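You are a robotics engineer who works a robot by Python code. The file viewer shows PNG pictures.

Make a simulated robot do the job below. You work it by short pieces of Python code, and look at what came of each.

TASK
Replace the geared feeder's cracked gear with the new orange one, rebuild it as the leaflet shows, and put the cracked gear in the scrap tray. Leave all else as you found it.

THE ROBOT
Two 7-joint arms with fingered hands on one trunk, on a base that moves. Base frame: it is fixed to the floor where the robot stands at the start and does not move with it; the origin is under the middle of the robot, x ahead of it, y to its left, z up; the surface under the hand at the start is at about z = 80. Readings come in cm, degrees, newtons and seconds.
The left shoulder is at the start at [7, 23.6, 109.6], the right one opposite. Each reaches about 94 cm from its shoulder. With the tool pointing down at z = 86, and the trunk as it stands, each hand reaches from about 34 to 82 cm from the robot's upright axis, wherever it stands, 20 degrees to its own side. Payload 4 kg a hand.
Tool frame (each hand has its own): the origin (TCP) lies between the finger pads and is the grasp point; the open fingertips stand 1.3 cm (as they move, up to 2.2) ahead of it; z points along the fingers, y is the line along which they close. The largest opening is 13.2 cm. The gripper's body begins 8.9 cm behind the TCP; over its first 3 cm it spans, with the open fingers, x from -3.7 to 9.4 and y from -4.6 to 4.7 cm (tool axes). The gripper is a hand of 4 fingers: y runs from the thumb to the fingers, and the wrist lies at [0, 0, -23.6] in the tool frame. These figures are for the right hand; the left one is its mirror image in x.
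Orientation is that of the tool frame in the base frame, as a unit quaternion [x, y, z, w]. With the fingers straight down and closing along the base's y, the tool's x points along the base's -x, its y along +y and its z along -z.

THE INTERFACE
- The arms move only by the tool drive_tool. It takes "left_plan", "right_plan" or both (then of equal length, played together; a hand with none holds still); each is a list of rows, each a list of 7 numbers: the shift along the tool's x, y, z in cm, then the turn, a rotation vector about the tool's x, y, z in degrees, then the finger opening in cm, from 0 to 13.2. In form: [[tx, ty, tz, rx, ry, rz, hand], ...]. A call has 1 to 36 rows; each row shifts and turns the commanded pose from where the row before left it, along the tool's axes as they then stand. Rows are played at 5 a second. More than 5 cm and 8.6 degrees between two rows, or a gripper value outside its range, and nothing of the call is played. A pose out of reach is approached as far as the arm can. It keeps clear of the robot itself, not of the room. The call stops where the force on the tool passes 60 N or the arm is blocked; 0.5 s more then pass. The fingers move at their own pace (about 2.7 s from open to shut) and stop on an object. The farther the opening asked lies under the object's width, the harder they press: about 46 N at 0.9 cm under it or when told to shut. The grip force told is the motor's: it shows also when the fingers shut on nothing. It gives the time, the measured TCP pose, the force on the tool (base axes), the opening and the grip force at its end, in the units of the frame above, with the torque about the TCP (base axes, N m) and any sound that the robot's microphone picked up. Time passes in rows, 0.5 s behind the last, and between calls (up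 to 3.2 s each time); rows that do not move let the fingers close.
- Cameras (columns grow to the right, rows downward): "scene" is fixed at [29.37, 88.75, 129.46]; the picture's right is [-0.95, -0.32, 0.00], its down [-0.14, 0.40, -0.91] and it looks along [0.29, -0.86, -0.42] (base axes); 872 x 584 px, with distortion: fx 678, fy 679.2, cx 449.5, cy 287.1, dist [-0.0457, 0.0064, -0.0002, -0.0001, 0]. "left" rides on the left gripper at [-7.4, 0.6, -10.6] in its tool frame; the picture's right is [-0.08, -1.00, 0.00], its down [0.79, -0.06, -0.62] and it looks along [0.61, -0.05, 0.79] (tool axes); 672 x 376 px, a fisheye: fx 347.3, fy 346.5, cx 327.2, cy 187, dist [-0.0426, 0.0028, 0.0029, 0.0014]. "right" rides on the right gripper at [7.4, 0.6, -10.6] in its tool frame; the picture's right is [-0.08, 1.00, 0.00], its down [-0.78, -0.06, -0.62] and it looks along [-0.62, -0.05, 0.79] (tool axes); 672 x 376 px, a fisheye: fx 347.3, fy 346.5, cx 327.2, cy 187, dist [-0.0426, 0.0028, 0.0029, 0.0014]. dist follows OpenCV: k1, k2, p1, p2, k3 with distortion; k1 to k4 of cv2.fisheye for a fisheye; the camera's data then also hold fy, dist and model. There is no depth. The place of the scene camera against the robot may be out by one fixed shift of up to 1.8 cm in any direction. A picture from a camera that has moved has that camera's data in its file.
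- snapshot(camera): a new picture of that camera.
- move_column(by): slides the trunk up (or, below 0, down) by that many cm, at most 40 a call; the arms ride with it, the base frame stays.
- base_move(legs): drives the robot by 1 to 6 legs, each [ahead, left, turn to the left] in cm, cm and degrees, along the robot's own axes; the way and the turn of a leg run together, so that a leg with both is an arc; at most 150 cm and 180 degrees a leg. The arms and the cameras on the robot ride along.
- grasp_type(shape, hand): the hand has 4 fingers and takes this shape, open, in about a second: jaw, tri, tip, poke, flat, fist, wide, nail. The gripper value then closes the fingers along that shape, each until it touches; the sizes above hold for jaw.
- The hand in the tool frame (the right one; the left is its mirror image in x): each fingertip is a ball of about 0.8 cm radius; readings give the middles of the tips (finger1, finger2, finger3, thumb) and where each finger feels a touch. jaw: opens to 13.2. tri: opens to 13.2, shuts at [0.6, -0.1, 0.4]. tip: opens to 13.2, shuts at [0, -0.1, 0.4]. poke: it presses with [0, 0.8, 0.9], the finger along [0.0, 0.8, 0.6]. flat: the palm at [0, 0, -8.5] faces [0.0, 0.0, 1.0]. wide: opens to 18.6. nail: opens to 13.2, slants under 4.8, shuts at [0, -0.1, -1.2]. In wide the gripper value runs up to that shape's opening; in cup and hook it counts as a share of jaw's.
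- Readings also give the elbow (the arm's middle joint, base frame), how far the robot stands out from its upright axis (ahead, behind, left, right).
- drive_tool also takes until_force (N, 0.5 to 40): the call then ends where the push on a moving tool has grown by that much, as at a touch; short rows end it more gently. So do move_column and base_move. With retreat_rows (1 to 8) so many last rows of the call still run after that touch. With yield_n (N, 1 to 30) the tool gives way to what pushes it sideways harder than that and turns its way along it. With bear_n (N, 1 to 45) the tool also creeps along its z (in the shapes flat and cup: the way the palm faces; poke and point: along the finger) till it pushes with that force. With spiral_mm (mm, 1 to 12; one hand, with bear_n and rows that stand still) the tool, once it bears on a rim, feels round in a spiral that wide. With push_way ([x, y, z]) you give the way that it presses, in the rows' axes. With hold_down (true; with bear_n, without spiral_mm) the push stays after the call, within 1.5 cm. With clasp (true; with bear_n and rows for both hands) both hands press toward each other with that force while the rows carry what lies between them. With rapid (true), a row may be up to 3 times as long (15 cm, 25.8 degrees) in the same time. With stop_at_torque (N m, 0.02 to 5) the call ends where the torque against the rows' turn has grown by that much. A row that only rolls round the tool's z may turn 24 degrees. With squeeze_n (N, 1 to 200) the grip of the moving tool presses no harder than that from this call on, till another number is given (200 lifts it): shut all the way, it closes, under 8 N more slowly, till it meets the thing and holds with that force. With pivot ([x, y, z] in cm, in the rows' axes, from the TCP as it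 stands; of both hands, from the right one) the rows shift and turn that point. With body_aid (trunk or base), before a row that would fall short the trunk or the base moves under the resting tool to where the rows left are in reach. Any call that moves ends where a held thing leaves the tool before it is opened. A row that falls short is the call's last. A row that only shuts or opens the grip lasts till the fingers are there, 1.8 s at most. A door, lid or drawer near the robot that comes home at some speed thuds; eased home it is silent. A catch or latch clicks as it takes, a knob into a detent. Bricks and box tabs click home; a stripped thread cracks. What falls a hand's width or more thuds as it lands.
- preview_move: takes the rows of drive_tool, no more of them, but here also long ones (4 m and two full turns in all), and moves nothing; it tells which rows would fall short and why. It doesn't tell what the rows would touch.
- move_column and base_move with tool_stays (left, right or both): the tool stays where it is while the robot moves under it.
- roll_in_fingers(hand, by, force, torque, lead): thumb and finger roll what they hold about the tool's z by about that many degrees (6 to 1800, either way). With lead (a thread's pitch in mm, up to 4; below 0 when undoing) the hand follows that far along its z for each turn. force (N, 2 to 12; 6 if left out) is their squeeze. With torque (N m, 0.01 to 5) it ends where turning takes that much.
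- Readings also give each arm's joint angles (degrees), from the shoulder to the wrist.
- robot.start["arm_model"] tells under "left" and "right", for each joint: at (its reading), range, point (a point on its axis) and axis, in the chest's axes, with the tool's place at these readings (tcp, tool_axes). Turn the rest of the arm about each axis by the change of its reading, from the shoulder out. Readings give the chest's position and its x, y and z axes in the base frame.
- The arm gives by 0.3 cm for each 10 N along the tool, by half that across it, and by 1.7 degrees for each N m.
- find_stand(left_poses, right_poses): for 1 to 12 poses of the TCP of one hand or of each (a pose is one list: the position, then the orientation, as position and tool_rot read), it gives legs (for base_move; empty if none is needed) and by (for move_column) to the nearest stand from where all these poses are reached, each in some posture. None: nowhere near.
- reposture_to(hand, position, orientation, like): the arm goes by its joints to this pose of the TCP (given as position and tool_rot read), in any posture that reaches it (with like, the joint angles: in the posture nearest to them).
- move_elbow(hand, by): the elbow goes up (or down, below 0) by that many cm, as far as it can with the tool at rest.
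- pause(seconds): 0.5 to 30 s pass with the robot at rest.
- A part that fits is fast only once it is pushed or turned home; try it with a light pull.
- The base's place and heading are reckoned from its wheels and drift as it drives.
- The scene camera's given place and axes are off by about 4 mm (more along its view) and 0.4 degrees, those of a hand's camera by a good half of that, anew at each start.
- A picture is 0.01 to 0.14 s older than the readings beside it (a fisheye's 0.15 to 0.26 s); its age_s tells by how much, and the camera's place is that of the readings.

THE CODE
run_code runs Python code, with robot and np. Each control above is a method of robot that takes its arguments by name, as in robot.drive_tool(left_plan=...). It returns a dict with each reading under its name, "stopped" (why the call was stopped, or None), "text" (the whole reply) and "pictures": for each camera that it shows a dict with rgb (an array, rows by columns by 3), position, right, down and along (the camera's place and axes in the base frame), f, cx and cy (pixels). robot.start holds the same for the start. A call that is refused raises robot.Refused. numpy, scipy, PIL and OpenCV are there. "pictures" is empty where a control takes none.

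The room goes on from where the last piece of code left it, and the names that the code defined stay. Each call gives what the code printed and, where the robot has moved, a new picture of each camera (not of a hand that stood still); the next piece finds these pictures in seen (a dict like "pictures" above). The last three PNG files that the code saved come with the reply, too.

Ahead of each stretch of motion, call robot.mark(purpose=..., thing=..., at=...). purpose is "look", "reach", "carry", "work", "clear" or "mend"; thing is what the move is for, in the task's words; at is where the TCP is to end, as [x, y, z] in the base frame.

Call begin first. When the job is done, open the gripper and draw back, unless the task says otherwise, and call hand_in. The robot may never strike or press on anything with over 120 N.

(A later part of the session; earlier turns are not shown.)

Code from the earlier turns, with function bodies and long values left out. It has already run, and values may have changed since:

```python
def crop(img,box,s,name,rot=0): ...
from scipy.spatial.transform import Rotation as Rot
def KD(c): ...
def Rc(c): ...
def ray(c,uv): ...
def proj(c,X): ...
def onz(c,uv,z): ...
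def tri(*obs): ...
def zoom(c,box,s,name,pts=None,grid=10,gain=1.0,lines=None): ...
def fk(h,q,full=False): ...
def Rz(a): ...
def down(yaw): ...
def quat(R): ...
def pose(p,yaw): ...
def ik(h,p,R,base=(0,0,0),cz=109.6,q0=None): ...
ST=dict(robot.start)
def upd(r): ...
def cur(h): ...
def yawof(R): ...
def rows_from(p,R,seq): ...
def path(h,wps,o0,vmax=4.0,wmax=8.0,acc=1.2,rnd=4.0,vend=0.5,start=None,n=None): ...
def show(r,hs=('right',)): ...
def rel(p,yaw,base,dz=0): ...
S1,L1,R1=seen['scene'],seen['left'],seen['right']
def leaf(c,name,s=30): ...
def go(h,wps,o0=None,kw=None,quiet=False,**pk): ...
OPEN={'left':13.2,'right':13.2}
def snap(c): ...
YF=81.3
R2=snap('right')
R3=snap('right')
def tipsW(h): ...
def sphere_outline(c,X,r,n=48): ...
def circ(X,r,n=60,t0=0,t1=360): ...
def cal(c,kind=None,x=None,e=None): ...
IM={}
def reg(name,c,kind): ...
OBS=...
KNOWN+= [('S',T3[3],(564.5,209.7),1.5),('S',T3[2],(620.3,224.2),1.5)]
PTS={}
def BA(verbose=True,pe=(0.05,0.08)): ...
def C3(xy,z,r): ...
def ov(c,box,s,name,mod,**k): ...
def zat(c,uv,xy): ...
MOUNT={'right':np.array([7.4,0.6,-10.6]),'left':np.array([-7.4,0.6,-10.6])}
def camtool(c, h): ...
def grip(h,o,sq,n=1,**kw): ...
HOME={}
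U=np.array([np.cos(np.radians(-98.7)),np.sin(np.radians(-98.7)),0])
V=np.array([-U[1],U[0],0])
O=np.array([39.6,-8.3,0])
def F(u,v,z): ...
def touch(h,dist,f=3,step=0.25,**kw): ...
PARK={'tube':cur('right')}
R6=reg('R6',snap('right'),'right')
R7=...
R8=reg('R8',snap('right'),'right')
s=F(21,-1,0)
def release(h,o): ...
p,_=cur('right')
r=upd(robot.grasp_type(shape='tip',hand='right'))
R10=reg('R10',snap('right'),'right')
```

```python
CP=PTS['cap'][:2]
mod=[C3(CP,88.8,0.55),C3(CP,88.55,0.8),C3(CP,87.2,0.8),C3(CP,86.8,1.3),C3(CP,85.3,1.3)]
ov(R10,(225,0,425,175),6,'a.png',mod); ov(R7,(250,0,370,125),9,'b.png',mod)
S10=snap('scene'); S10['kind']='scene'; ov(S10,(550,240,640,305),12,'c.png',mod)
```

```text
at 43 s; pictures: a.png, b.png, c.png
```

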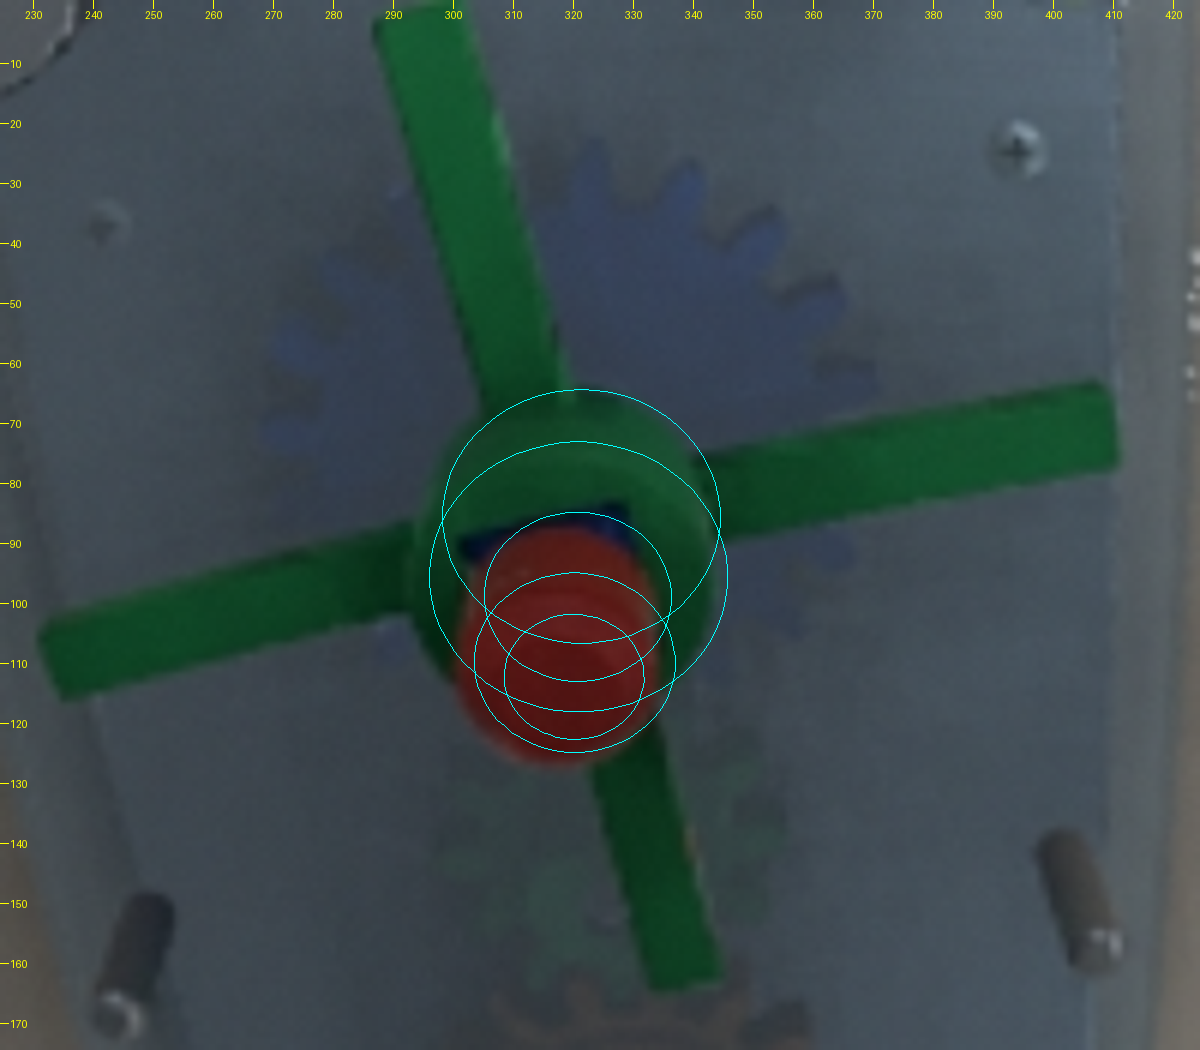

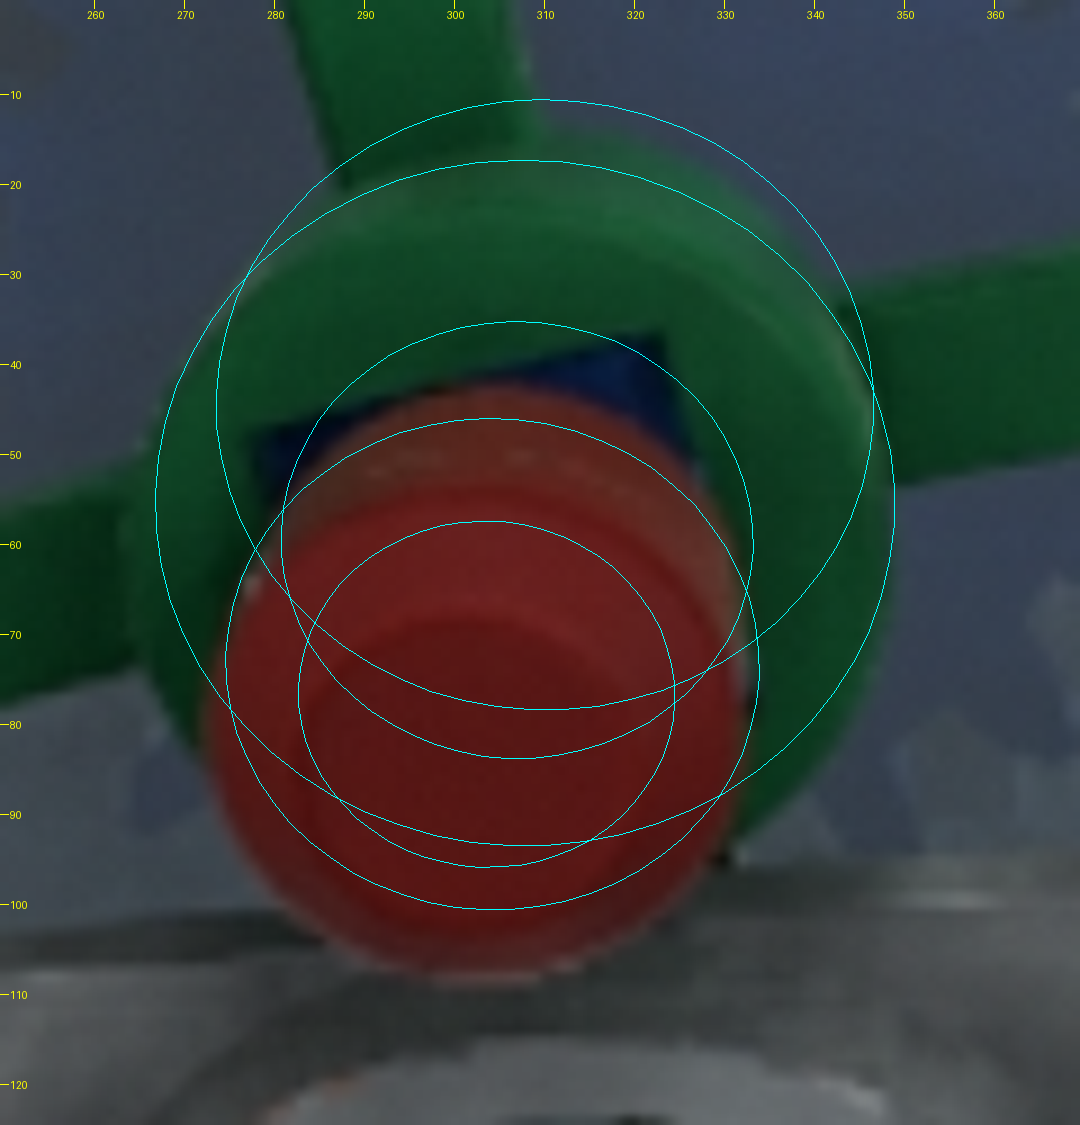

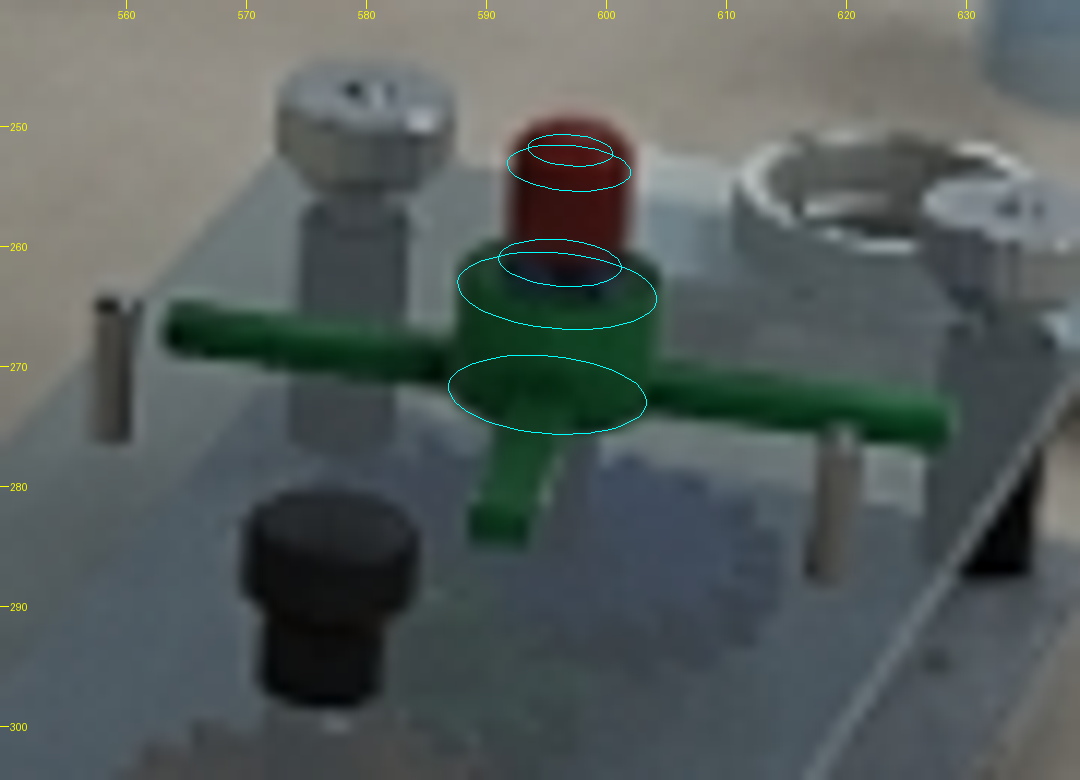

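```python
MM={}
for h,M in {'right':np.array([[-0.0776,0.997,0],[-0.785,-0.061,-0.6165],[-0.6146,-0.0478,0.7874]]),'left':np.array([[-0.0776,-0.997,0],[0.785,-0.061,-0.6165],[0.6146,-0.0478,0.7874]])}.items():
    a,_,b=np.linalg.svd(M); MM[h]=a@b
def meas(h): return np.array(ST[h+'_position'],float), Rot.from_quat(ST[h+'_tool_rot']).as_matrix()
def blend(a,b,w):
    dr=Rot.from_matrix(b[1]@a[1].T).as_rotvec()
    return a[0]+w*(b[0]-a[0]), Rot.from_rotvec(w*dr).as_matrix()@a[1]
print(meas('right')[0],camtool(R10,'right')[0],yawof(camtool(R10,'right')[1]))
CMD={'right':blend((np.array([38.69,-12.73,92.95]),down(81.2)),blend(meas('right'),camtool(R10,'right'),.5),.4),'left':blend(meas('left'),camtool(L1,'left'),.5)}
NF={'right':4,'left':2}
def cur(h): return CMD[h][0].copy(),CMD[h][1].copy()
def setpose(c,h,T):
    c['raw']=camtool(c,h) if 'raw' not in c else c['raw']
    c['position']=T[0]+T[1]@MOUNT[h]; c['right'],c['down'],c['along']=MM[h]@T[1].T; c['tool']=T
def drive(plans,**kw):
    r=upd(robot.drive_tool(**{h+'_plan':v for h,v in plans.items()},**kw))
    for h,rows in plans.items():
        p,R=cur(h); seq=[(p,R)]
        for w in rows:
            p=p+R@np.array(w[:3]); R=R@Rot.from_rotvec(np.radians(w[3:6])).as_matrix(); seq.append((p,R))
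        m=meas(h)
        if h in r['pictures']: m=blend(m,camtool(r['pictures'][h],h),.5)
        moved=np.abs(np.array(rows)[:,:6]).max()>0
        if r['stopped'] is not None and moved:
            best=None
            for a,b in zip(seq[:-1],seq[1:]):
                for t in np.linspace(0,1,11):
                    T=blend(a,b,t); d=np.linalg.norm(T[0]-m[0])+0.05*np.degrees(Rot.from_matrix(T[1]@m[1].T).magnitude())
                    if best is None or d<best[0]: best=(d,T)
            p,R=best[1]
        if any(k in kw for k in('bear_n','yield_n')):
            if 'spiral_mm' in kw or 'yield_n' in kw: p=m[0]; NF[h]=1
            else: z=R[:,2]; p=p+z*((m[0]-p)@z)
        if moved:
            NF[h]=min(NF[h]+1,6)
            if np.linalg.norm(m[0]-p)>0.6: print('!! pose off',m[0]-p); p,R=m; NF[h]=1
            CMD[h]=blend((p,R),m,1/NF[h])
        else: CMD[h]=(p,R)
        OPEN[h]=rows[-1][6]
    return r
def show(r,hs=('right',)):
    print('t',r.get('t'),'stopped:',r.get('stopped'))
    for h in hs:
        p,R=meas(h); c,Rr=cur(h)
        print(' ',h,p,'yaw %.1f'%yawof(R),'| cmd',c,'%.1f'%yawof(Rr),np.round(np.degrees(Rr[:2,2]),2),'F',ST[h+'_contact_force'],'T',ST[h+'_ft_torque'],'open',ST[h+'_opening'],'grip',ST[h+'_finger_force'])
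        print('   q',ST[h+'_joint angles'],'tips',ST[h+'_fingertips'])
    std=set(robot.start.keys())
    for k,v in r.items():
        if k not in std and 'joints allow' not in k and not k.startswith('stopped') and not (k.endswith('mean force') and k.split('_')[0] not in hs): print('   ',k,v)
    keys=tuple(k+':' for k in r.keys())
    for l in r['text'].split('\n'):
        if not l.startswith(keys): print('  |',l)
def go(h,wps,o0=None,kw=None,quiet=False,**pk):
    r=drive({h:path(h,wps,OPEN[h] if o0 is None else o0,**pk)},**(kw or {}))
    if not quiet: show(r,(h,))
    return r
def grip(h,o,sq,n=1,**kw):
    r=drive({h:[[0,0,0,0,0,0,o]]*n},squeeze_n=sq,**kw); show(r,(h,)); return r
def release(h,o):
    r=drive({h:[[0,0,0,0,0,0,o]]}); show(r,(h,)); return r
def touch(h,dist,f=3,step=0.25,**kw):
    n=int(np.ceil(abs(dist)/step)); r=drive({h:[[0,0,dist/n,0,0,0,OPEN[h]]]*n},until_force=f,**kw); show(r,(h,)); return r
def shot(name,h='right'):
    c=snap(h); c['kind']=h
    if h!='scene':
        setpose(c,h,blend(cur(h),blend(meas(h),camtool(c,h),.5),.35)); c['tips']=np.array(ST[h+'_fingertips'])
    IM[name]=c; return c
setpose(R10,'right',cur('right'))
for c,pos,yaw in [(R2,(38.98,-18.87,101.97),81.6),(R3,(39.56,-9.03,96.55),81.6),(R6,(39.51,-8.87,89.88),81.5),(R7,(39.46,-8.82,86.69),81.1),(R8,(39.62,-8.8,89.6),81.0)]:
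    setpose(c,'right',blend(camtool(c,'right'),(np.array(pos),down(yaw)),.5))
KNOWN[:4]=[('R3',R3['tool'][0]+R3['tool'][1]@np.array(t),k[2],3.0) for t,k in zip([[2.3,4.54,0.5],[0,4.54,0.5],[-2.3,4.54,0.5],[0,-4.6,0.42]],KNOWN[:4])]
OBS['cap'].update({'R10':(317,113.7),'R7':(301.7,85.7),'S':(597.2,250.7),'R2':(342.3,133.3),'R3':(317.7,23.2),'R6':(306.8,51)})
OBS['dowF'].update({'R10':(244,168.5)}); OBS['dowN'].update({'R10':(407.3,157.5)}); OBS['armF']['R10']=(233,110.5)
OBS['scrD']={'R10':(394,24.3),'R2':(390,69.3)}; OBS['scrC']={'R10':(242.3,36.5),'R2':(285.7,75.5)}
zoom(R10,(250,160,430,295),6,'a.png'); zoom(R7,(230,220,445,335),5,'b.png'); zoom(R8,(235,215,435,305),5,'c.png')
```

```text
[ 38.74 -12.64  92.92] [ 38.81 -12.6   92.93] 81.08256869458701
at 43 s; pictures: a.png, b.png, c.png
```

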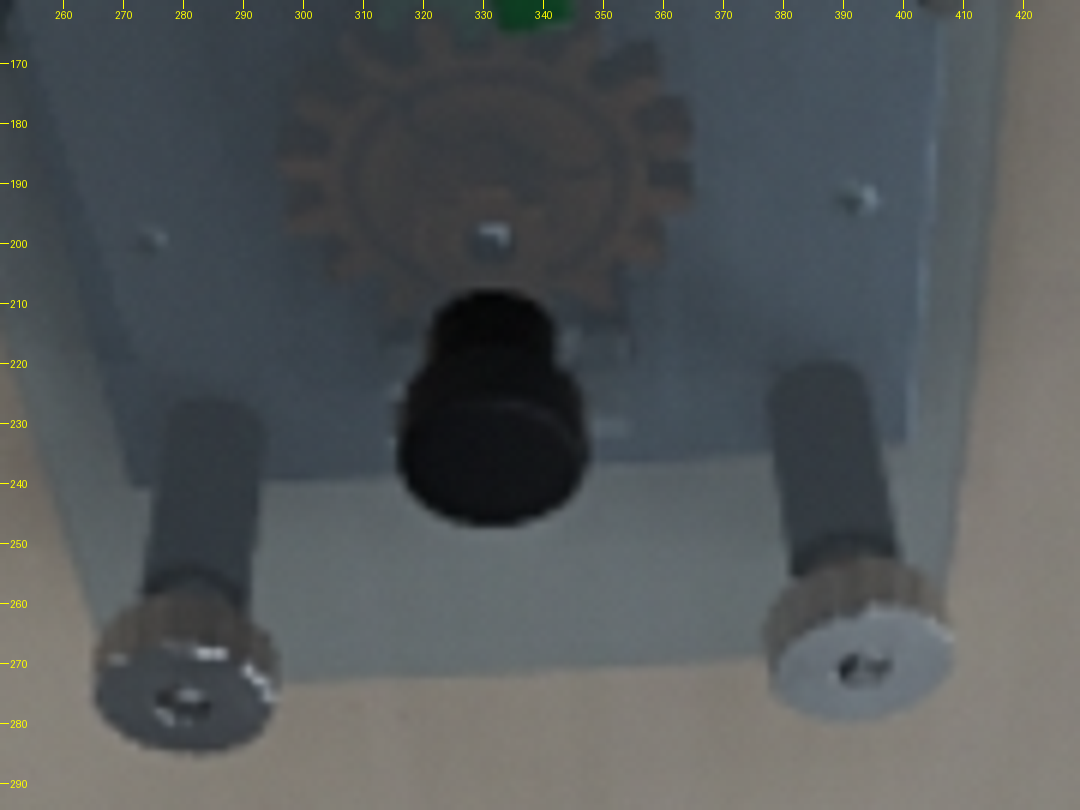

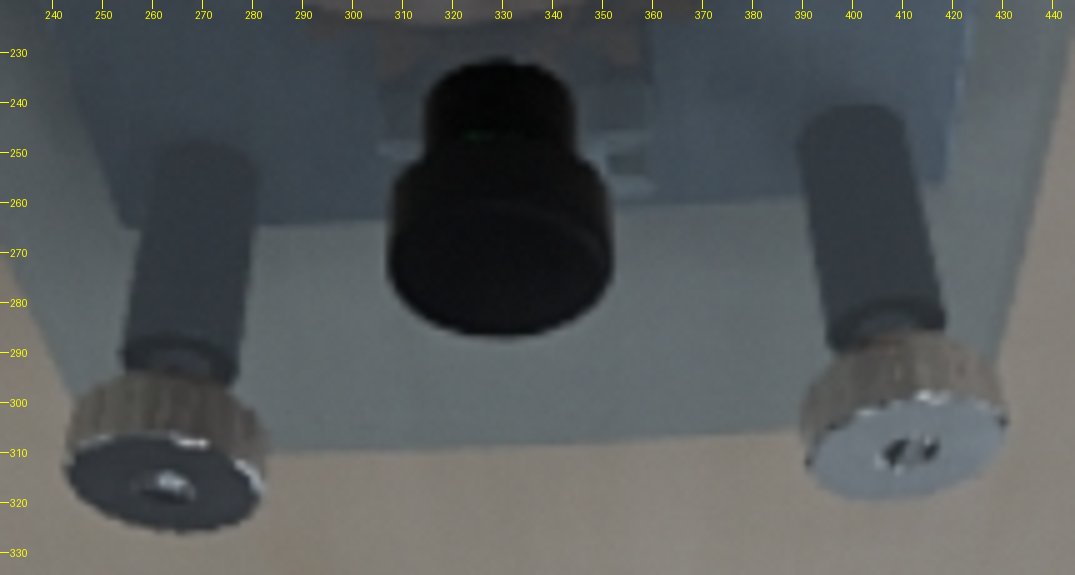

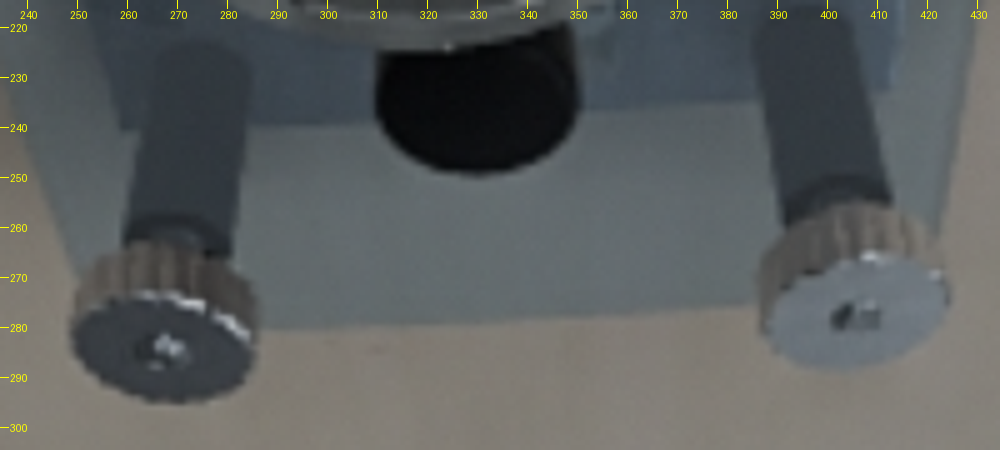

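```python
OBS['A'].update({'R10':(280,276.5),'R7':(262.5,316.5),'R8':(267.3,284.3)})
OBS['B'].update({'R10':(393.3,270.7),'R7':(411,309.6),'R8':(405.7,277.5)})
OBS['knob'].update({'R10':(331.5,236.5),'R7':(329.7,273.3)})
OBS['scrB']['R10']=(392.3,192.7); OBS['scrA']={'R10':(274.7,199.5),'R2':(302,189.5)}
OBS['axle']={'R10':(331.3,199.7),'R6':(326.3,178.5)}
BA(pe=(0.06,0.1))
def uv_(names=None):
    for n in (names or PTS): print(n,'u %.2f v %.2f z %.2f'%((PTS[n]-O)@U,(PTS[n]-O)@V,PTS[n][2]))
uv_()
for k in IM:
    if 'err' in IM[k]: print(k,IM[k]['err'])
```

```text
R2 rms 0.27 []
R3 rms 0.27 []
   known R3 [1.1 0.6]
   known R3 [ 2.  -0.2]
   known R3 [1.4 0.3]
   known R3 [-2.3  2. ]
L1 rms 0.36 []
R6 rms 0.43 []
R7 rms 0.18 []
R8 rms 0.29 []
R10 rms 0.28 []
S rms 0.31 []
   known S [-0.2  1.2]
   known S [-0.4  0.4]
{'right': array([ 0.24,  0.16, -0.  , -0.06, -0.02, -0.08]), 'left': array([-0.01, -0.06, -0.09,  0.08,  0.01,  0.01]), 'scene': array([ 0.31,  0.21,  0.38, -0.05, -0.01,  0.15])}
A [45.73  1.49 86.61]
B [36.67  2.87 86.61]
C [ 42.49 -19.57  86.61]
D [ 33.43 -18.19  86.61]
dowF [44.22 -9.62 87.24]
dowN [34.72 -8.1  87.13]
lidknob [39.48 -8.87 95.11]
br1 [ 44.63 -12.06  86.58]
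br2 [ 33.65 -10.45  86.72]
br3 [45.37 -7.3  86.57]
br4 [34.36 -5.69 86.63]
cap [ 38.91 -12.76  88.96]
armF [ 44.08 -12.75  85.72]
scrB [35.63 -0.83 81.36]
knob [40.4  -3.07 87.38]
scrD [ 33.65 -14.74  81.79]
scrC [ 43.34 -16.16  81.51]
scrA [45.55 -2.17 81.11]
axle [40.07 -4.63 85.46]
A u -10.60 v 4.58 z 86.61
B u -10.60 v -4.59 z 86.61
C u 10.71 v 4.57 z 86.61
D u 10.71 v -4.60 z 86.61
dowF u 0.60 v 4.77 z 87.24
dowN u 0.54 v -4.85 z 87.13
lidknob u 0.58 v -0.03 z 95.11
br1 u 2.95 v 5.54 z 86.58
br2 u 3.03 v -5.55 z 86.72
br3 u -1.86 v 5.55 z 86.57
br4 u -1.79 v -5.58 z 86.63
cap u 4.51 v -0.01 z 88.96
armF u 3.72 v 5.10 z 85.72
scrB u -6.78 v -5.05 z 81.36
knob u -5.29 v -0.00 z 87.38
scrD u 7.26 v -4.91 z 81.79
scrC u 7.20 v 4.89 z 81.51
scrA u -6.96 v 4.95 z 81.11
axle u -3.69 v -0.09 z 85.46
R2 [-0.04 -0.03 -0.01  0.06 -0.05 -0.  ]
R3 [-0.01  0.02 -0.02 -0.02 -0.05 -0.02]
L1 [-0.   -0.01 -0.01  0.02  0.    0.  ]
R6 [ 0.07  0.12  0.02 -0.16  0.09  0.04]
R7 [ 0.   -0.03 -0.07 -0.02  0.01  0.  ]
R8 [ 0.   -0.12  0.04  0.11 -0.   -0.01]
R10 [ 0.01  0.07  0.03 -0.    0.   -0.03]
at 43 s; pictures: none, as the robot has not moved
```

```python
g=F(4.51,-0.1,88.55)
robot.mark(purpose='reach',thing='red cap',at=list(g))
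r=go('right',[(g,down(YF),2.8)],n=10,kw=dict(until_force=5))
shot('R11')
if r['stopped'] is None:
    r=grip('right',0,18,n=3)
    shot('R12')
    zoom(IM['R11'],(240,80,400,240),6,'a.png',gain=1.5)
    zoom(snap('scene'),(540,200,670,310),9,'b.png')
```

```text
t 45.8 stopped: None
  right [ 39.   -12.69  88.41] yaw 81.4 | cmd [ 38.86 -12.73  88.52] 81.3 [-0.06  0.04] F [-0.7, -0.5, -0.3] T [-0.01, 0.08, 0.03] open 3.21 grip 2.4
   q [104.3, 31.4, -116.2, 123.0, -67.7, 0.5, -15.4] tips [[2.28, 10.24, -1.27], [0.05, 2.03, 0.49], [-2.24, 10.04, -0.92], [0.03, -2.85, 0.4]]
t 47.8 stopped: None
  right [ 38.9  -12.8   88.48] yaw 81.4 | cmd [ 38.86 -12.73  88.52] 81.3 [-0.06  0.04] F [0.0, 0.4, 0.4] T [-0.02, 0.0, 0.0] open 1.25 grip 18.2
   q [104.4, 31.4, -116.2, 123.1, -67.8, 0.5, -15.2] tips [[2.2, 8.8, -0.03], [-0.01, 1.2, 0.5], [-2.29, 8.56, 0.12], [0.02, -1.53, 0.33]]
    right_mean force [-0.06, 0.08, 0.09]
    right_touch [None, [-0.07, 0.71, 0.51], None, [-0.1, -0.89, 0.35]]
at 48 s; pictures: scene, right, a.png, b.png
```

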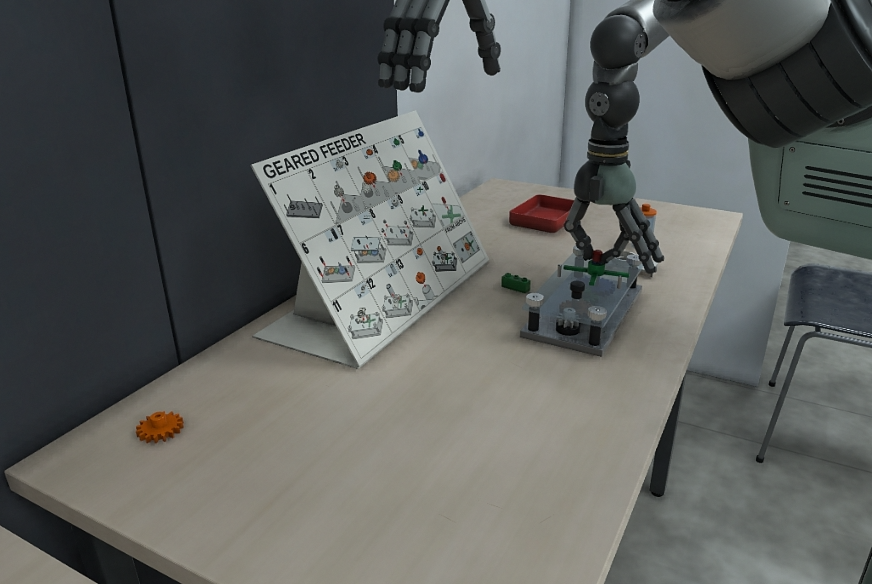

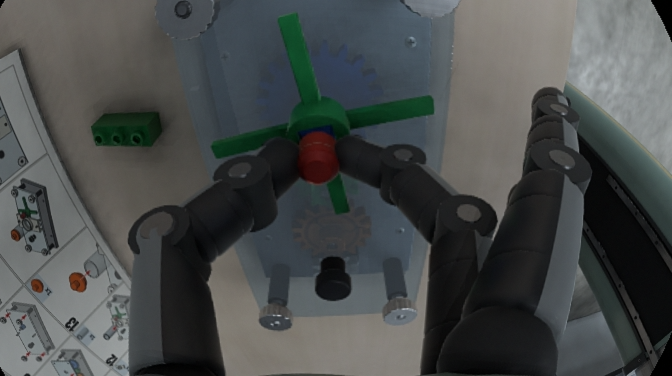

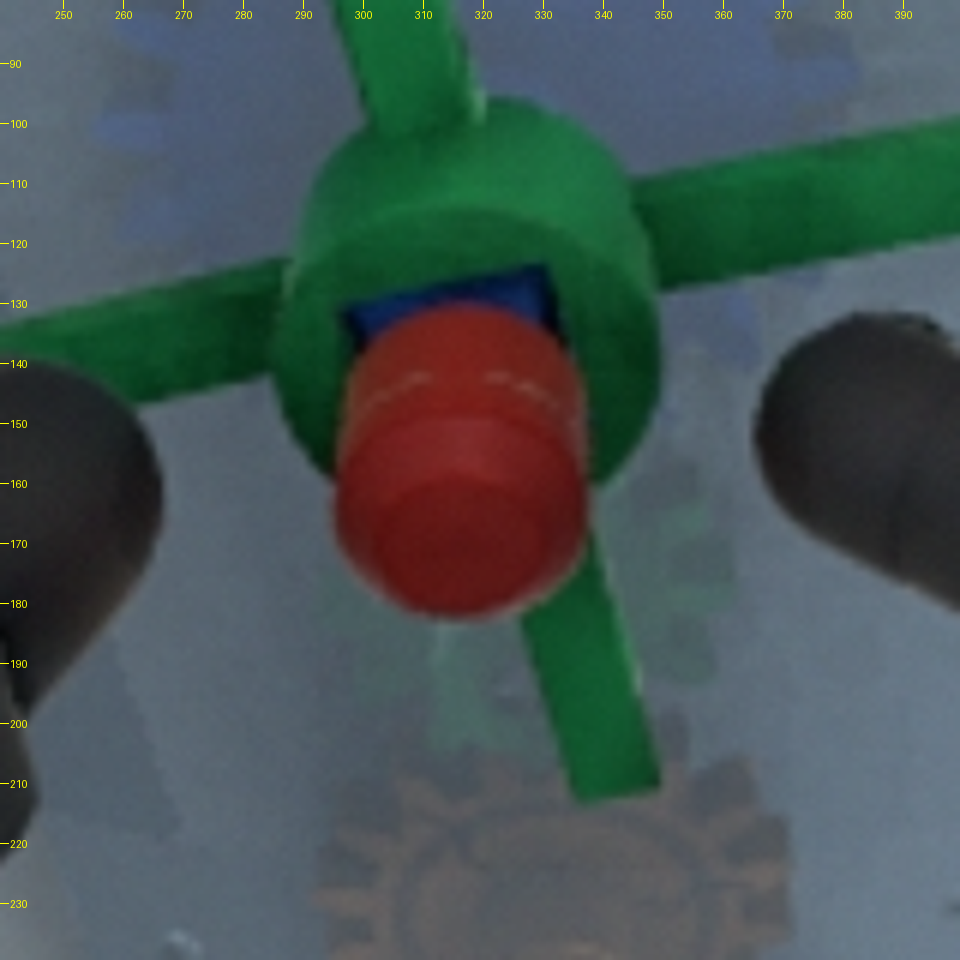

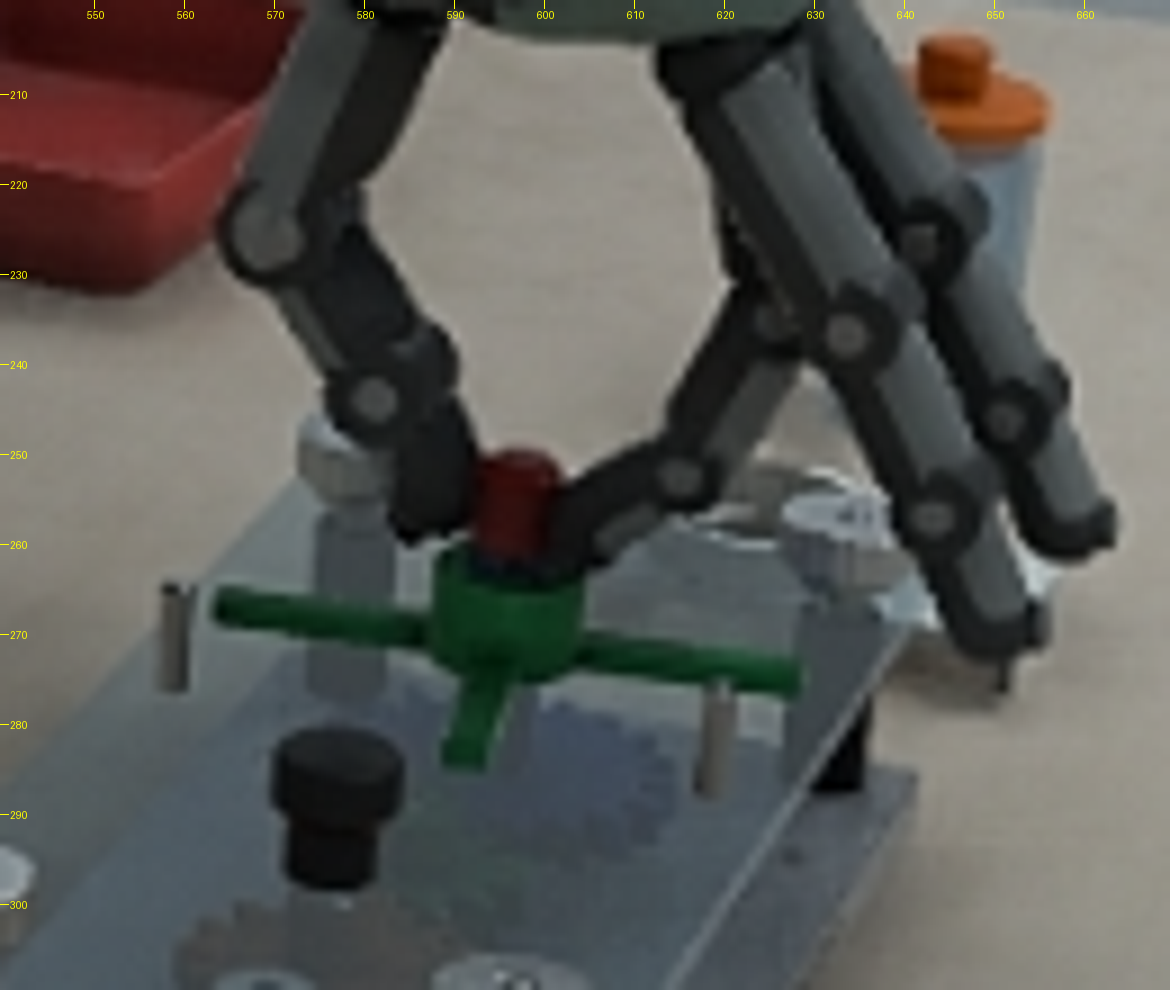

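```python
HOME['cap']=cur('right')
robot.mark(purpose='work',thing='red cap',at=[38.86,-12.73,91.5])
r=drive({'right':[[0,0,-0.2,0,0,0,0]]*5+[[0,0,-0.4,0,0,0,0]]*5},until_force=16); show(r)
shot('R13')
zoom(IM['R13'],(240,60,400,220),6,'a.png',gain=1.5)
zoom(snap('scene'),(540,200,670,310),9,'b.png')
```

```text
t 50.3 stopped: None
  right [ 39.   -12.64  91.55] yaw 81.4 | cmd [ 38.88 -12.72  91.53] 81.3 [-0.08  0.03] F [0.6, -0.4, -0.4] T [0.0, 0.03, 0.01] open 1.21 grip 17.9
   q [108.4, 32.0, -114.8, 124.7, -69.1, 4.6, -14.0] tips [[2.34, 8.64, 0.0], [-0.08, 1.13, 0.49], [-2.26, 8.51, 0.12], [0.0, -1.48, 0.17]]
    right_touch [None, [0.01, 0.62, 0.44], None, [-0.04, -0.84, 0.33]]
    heard pop
at 50 s; pictures: scene, right, a.png, b.png
```

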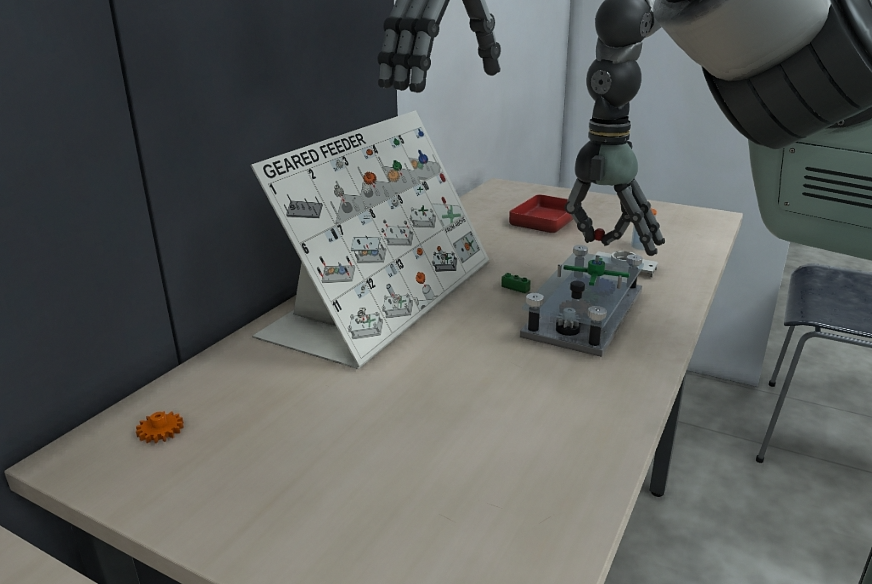

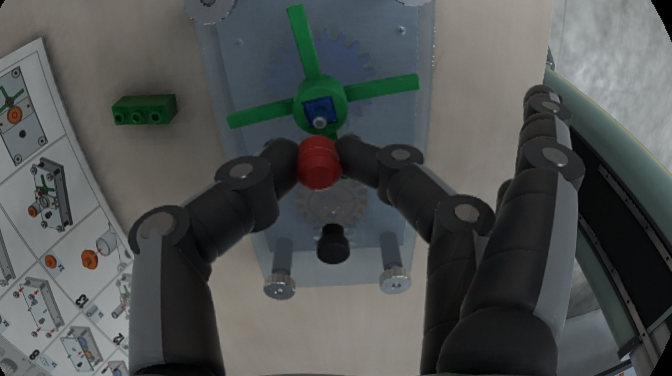

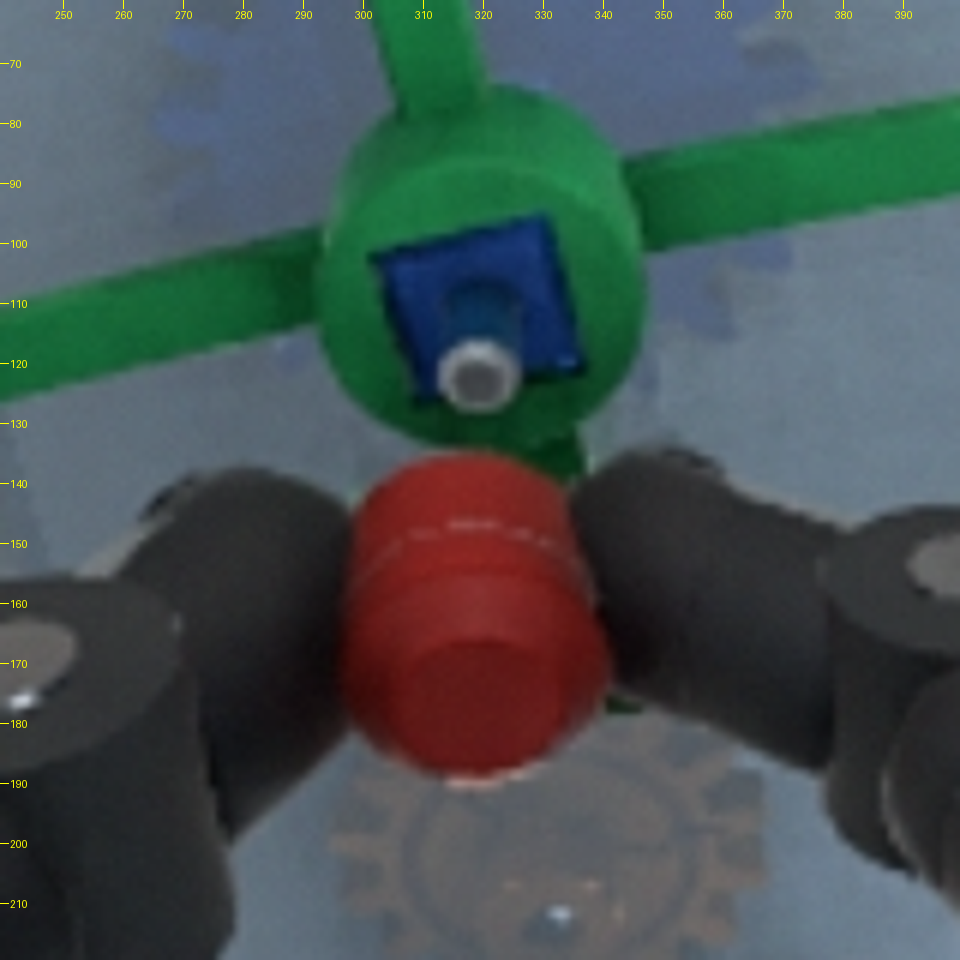

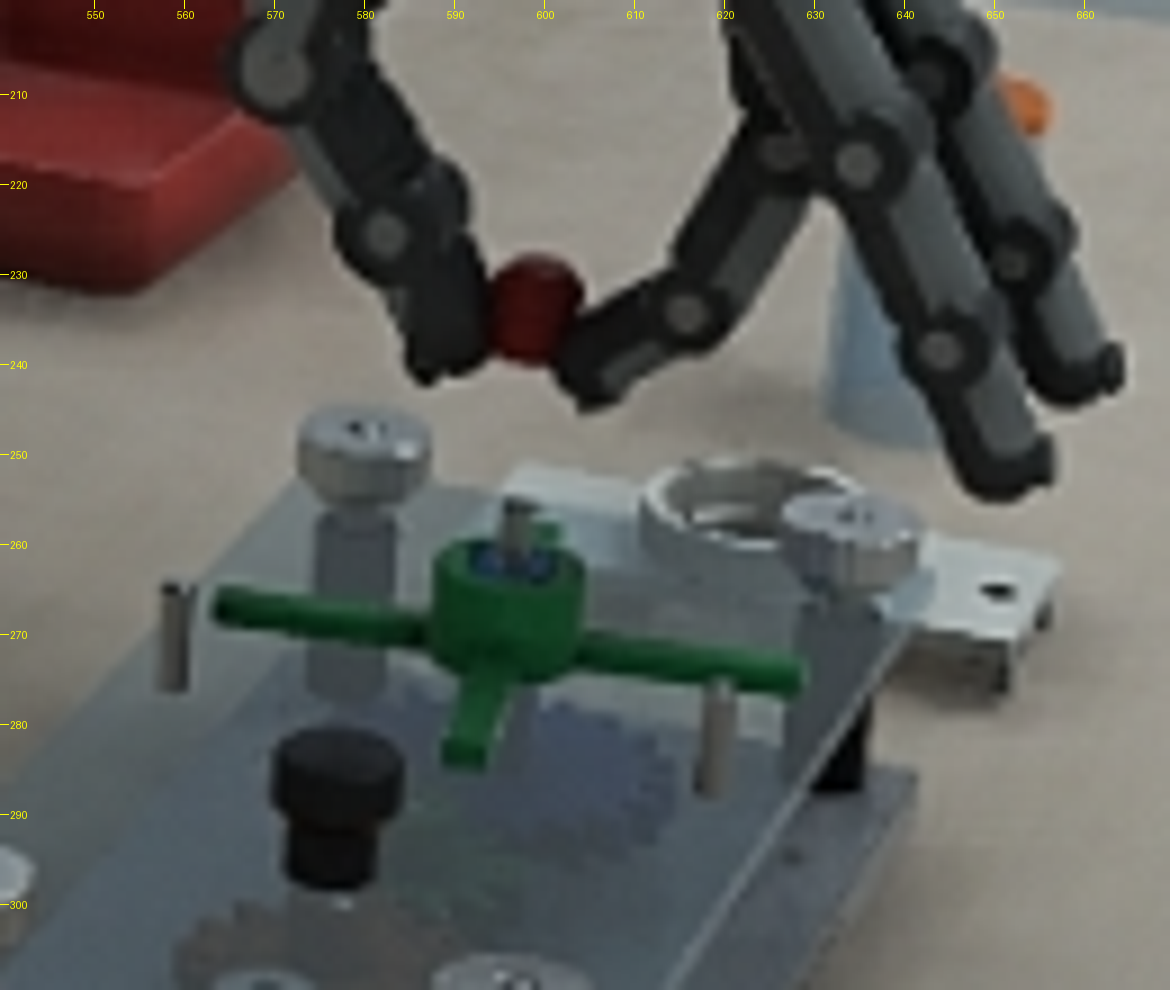

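```python
def tool2w(T,x): return T[0]+np.array(x)@T[1].T
def circT(T,c,r,n=60):
    t=np.linspace(0,2*np.pi,n); return tool2w(T,np.array(c)+r*np.c_[np.cos(t),np.sin(t),0*t])
S13=snap('scene'); S13['kind']='scene'
c=cal(IM['R11']); T=IM['R11']['tool']
print('cap before',[ (T[1].T@(onz(c,(315.6,171),z)-T[0])) for z in (88.96,)])
X,e=tri((cal(IM['R13']),(318.7,176.3)),(cal(S13),(599,229.3))); T=IM['R13']['tool']; print('cap top',X,e,T[1].T@(X-T[0]))
X2,e=tri((cal(IM['R13']),(319,122.5)),(cal(S13),(597,255.5))); print('axle top',X2,e,(X2-O)@U,(X2-O)@V)
ct=T[1].T@(X-T[0])
mod=[circT(T,ct,0.55),circT(T,ct+[0,0,0.25],0.8),circT(T,ct+[0,0,1.8],0.8)]
cc=cal(S13); tp=tipsW('right')
zoom(S13,(575,215,625,265),20,'b.png',lines=[proj(cc,m) for m in mod]+[sphere_outline(cc,x,0.8) for x in tp],gain=1.8)
ov(IM['R13'],(270,110,370,200),10,'a.png',mod,gain=1.5)
```

```text
cap before [array([ 0.01, -0.16, -0.46])]
cap top [ 38.94 -12.87  92.55] [array([-0.5,  0.2]), array([0.1, 0. ])] [ 0.17 -0.03 -1.01]
axle top [ 38.94 -12.76  88.22] [array([ 1.7, -0.5]), array([-0.5, -0.1])] 4.5029629431884475 0.02561214857937535
at 50 s; pictures: b.png, a.png
```

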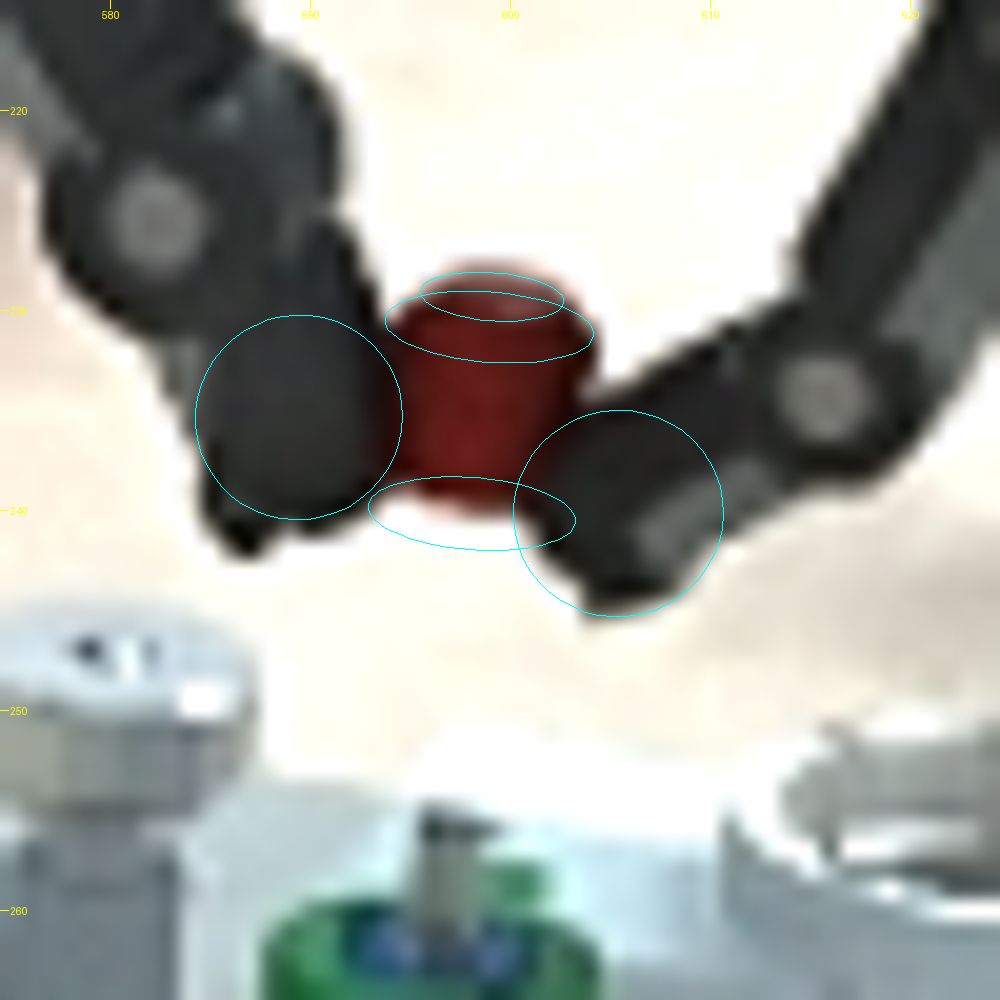

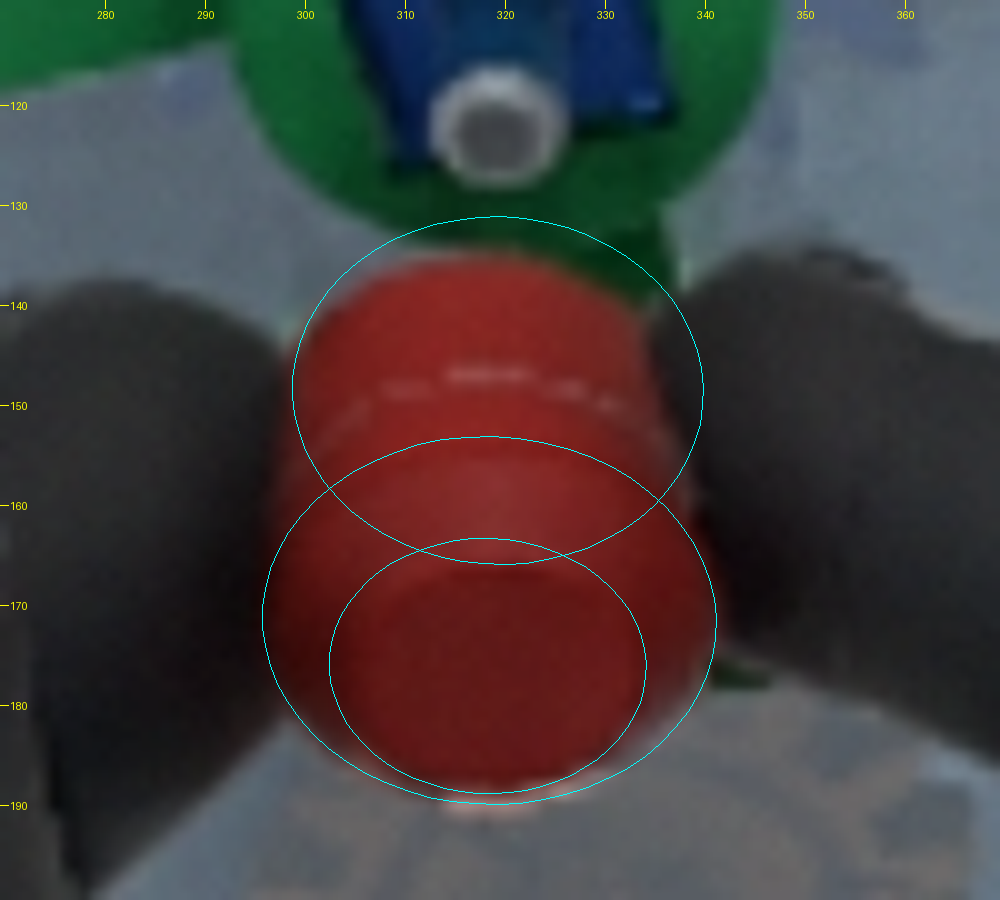

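```python
s=F(24.5,17,0); p,_=cur('right')
robot.mark(purpose='carry',thing='red cap',at=list(s+[0,0,81.4]))
r=go('right',[((p[0],p[1],92.5),down(YF),0),(F(22,15,91),down(YF),0),(s+[0,0,82.2],down(YF),0)],rnd=3.5,vmax=3.5)
if r['stopped'] is None: r=touch('right',1.4,2.0,0.2)
shot('R14')
S14=snap('scene')
zoom(IM['R14'],(240,80,400,240),6,'a.png',gain=1.5)
u0,v0=proj(cal(S14,'scene'),cur('right')[0]).astype(int)
zoom(S14,(u0-40,v0-45,u0+60,v0+25),11,'b.png')
```

```text
t 53.2 stopped: None
  right [ 52.91 -35.09  82.27] yaw 81.5 | cmd [ 52.73 -35.09  82.21] 81.3 [ 0.03 -0.  ] F [-0.7, 0.5, -0.1] T [-0.04, 0.01, 0.01] open 1.21 grip 17.8
   q [95.7, 29.9, -124.4, 69.4, -61.4, 15.1, -62.4] tips [[2.34, 8.64, 0.0], [-0.08, 1.13, 0.49], [-2.26, 8.51, 0.12], [0.0, -1.48, 0.17]]
    right_touch [None, [0.03, 0.57, 0.39], None, [0.04, -0.93, 0.33]]
t 55.0 stopped: stopped in row 6 (right hand): the force on the tool changed by as much as was asked; the commanded pose now lies on the row's line, as far along as the tool got
  right [ 52.73 -35.01  81.39] yaw 81.4 | cmd [ 52.73 -35.08  81.39] 81.3 [ 0.05 -0.  ] F [-0.2, 0.1, 0.4] T [-0.01, -0.03, 0.01] open 1.21 grip 18.3
   q [94.8, 29.7, -124.5, 68.8, -60.8, 14.8, -62.4] tips [[2.34, 8.64, 0.0], [0.0, 1.04, 0.39], [-2.26, 8.51, 0.12], [0.0, -1.48, 0.17]]
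    right_touch [None, [-0.01, 0.57, 0.39], None, [-0.01, -0.89, 0.32]]
at 55 s; pictures: scene, right, a.png, b.png
```

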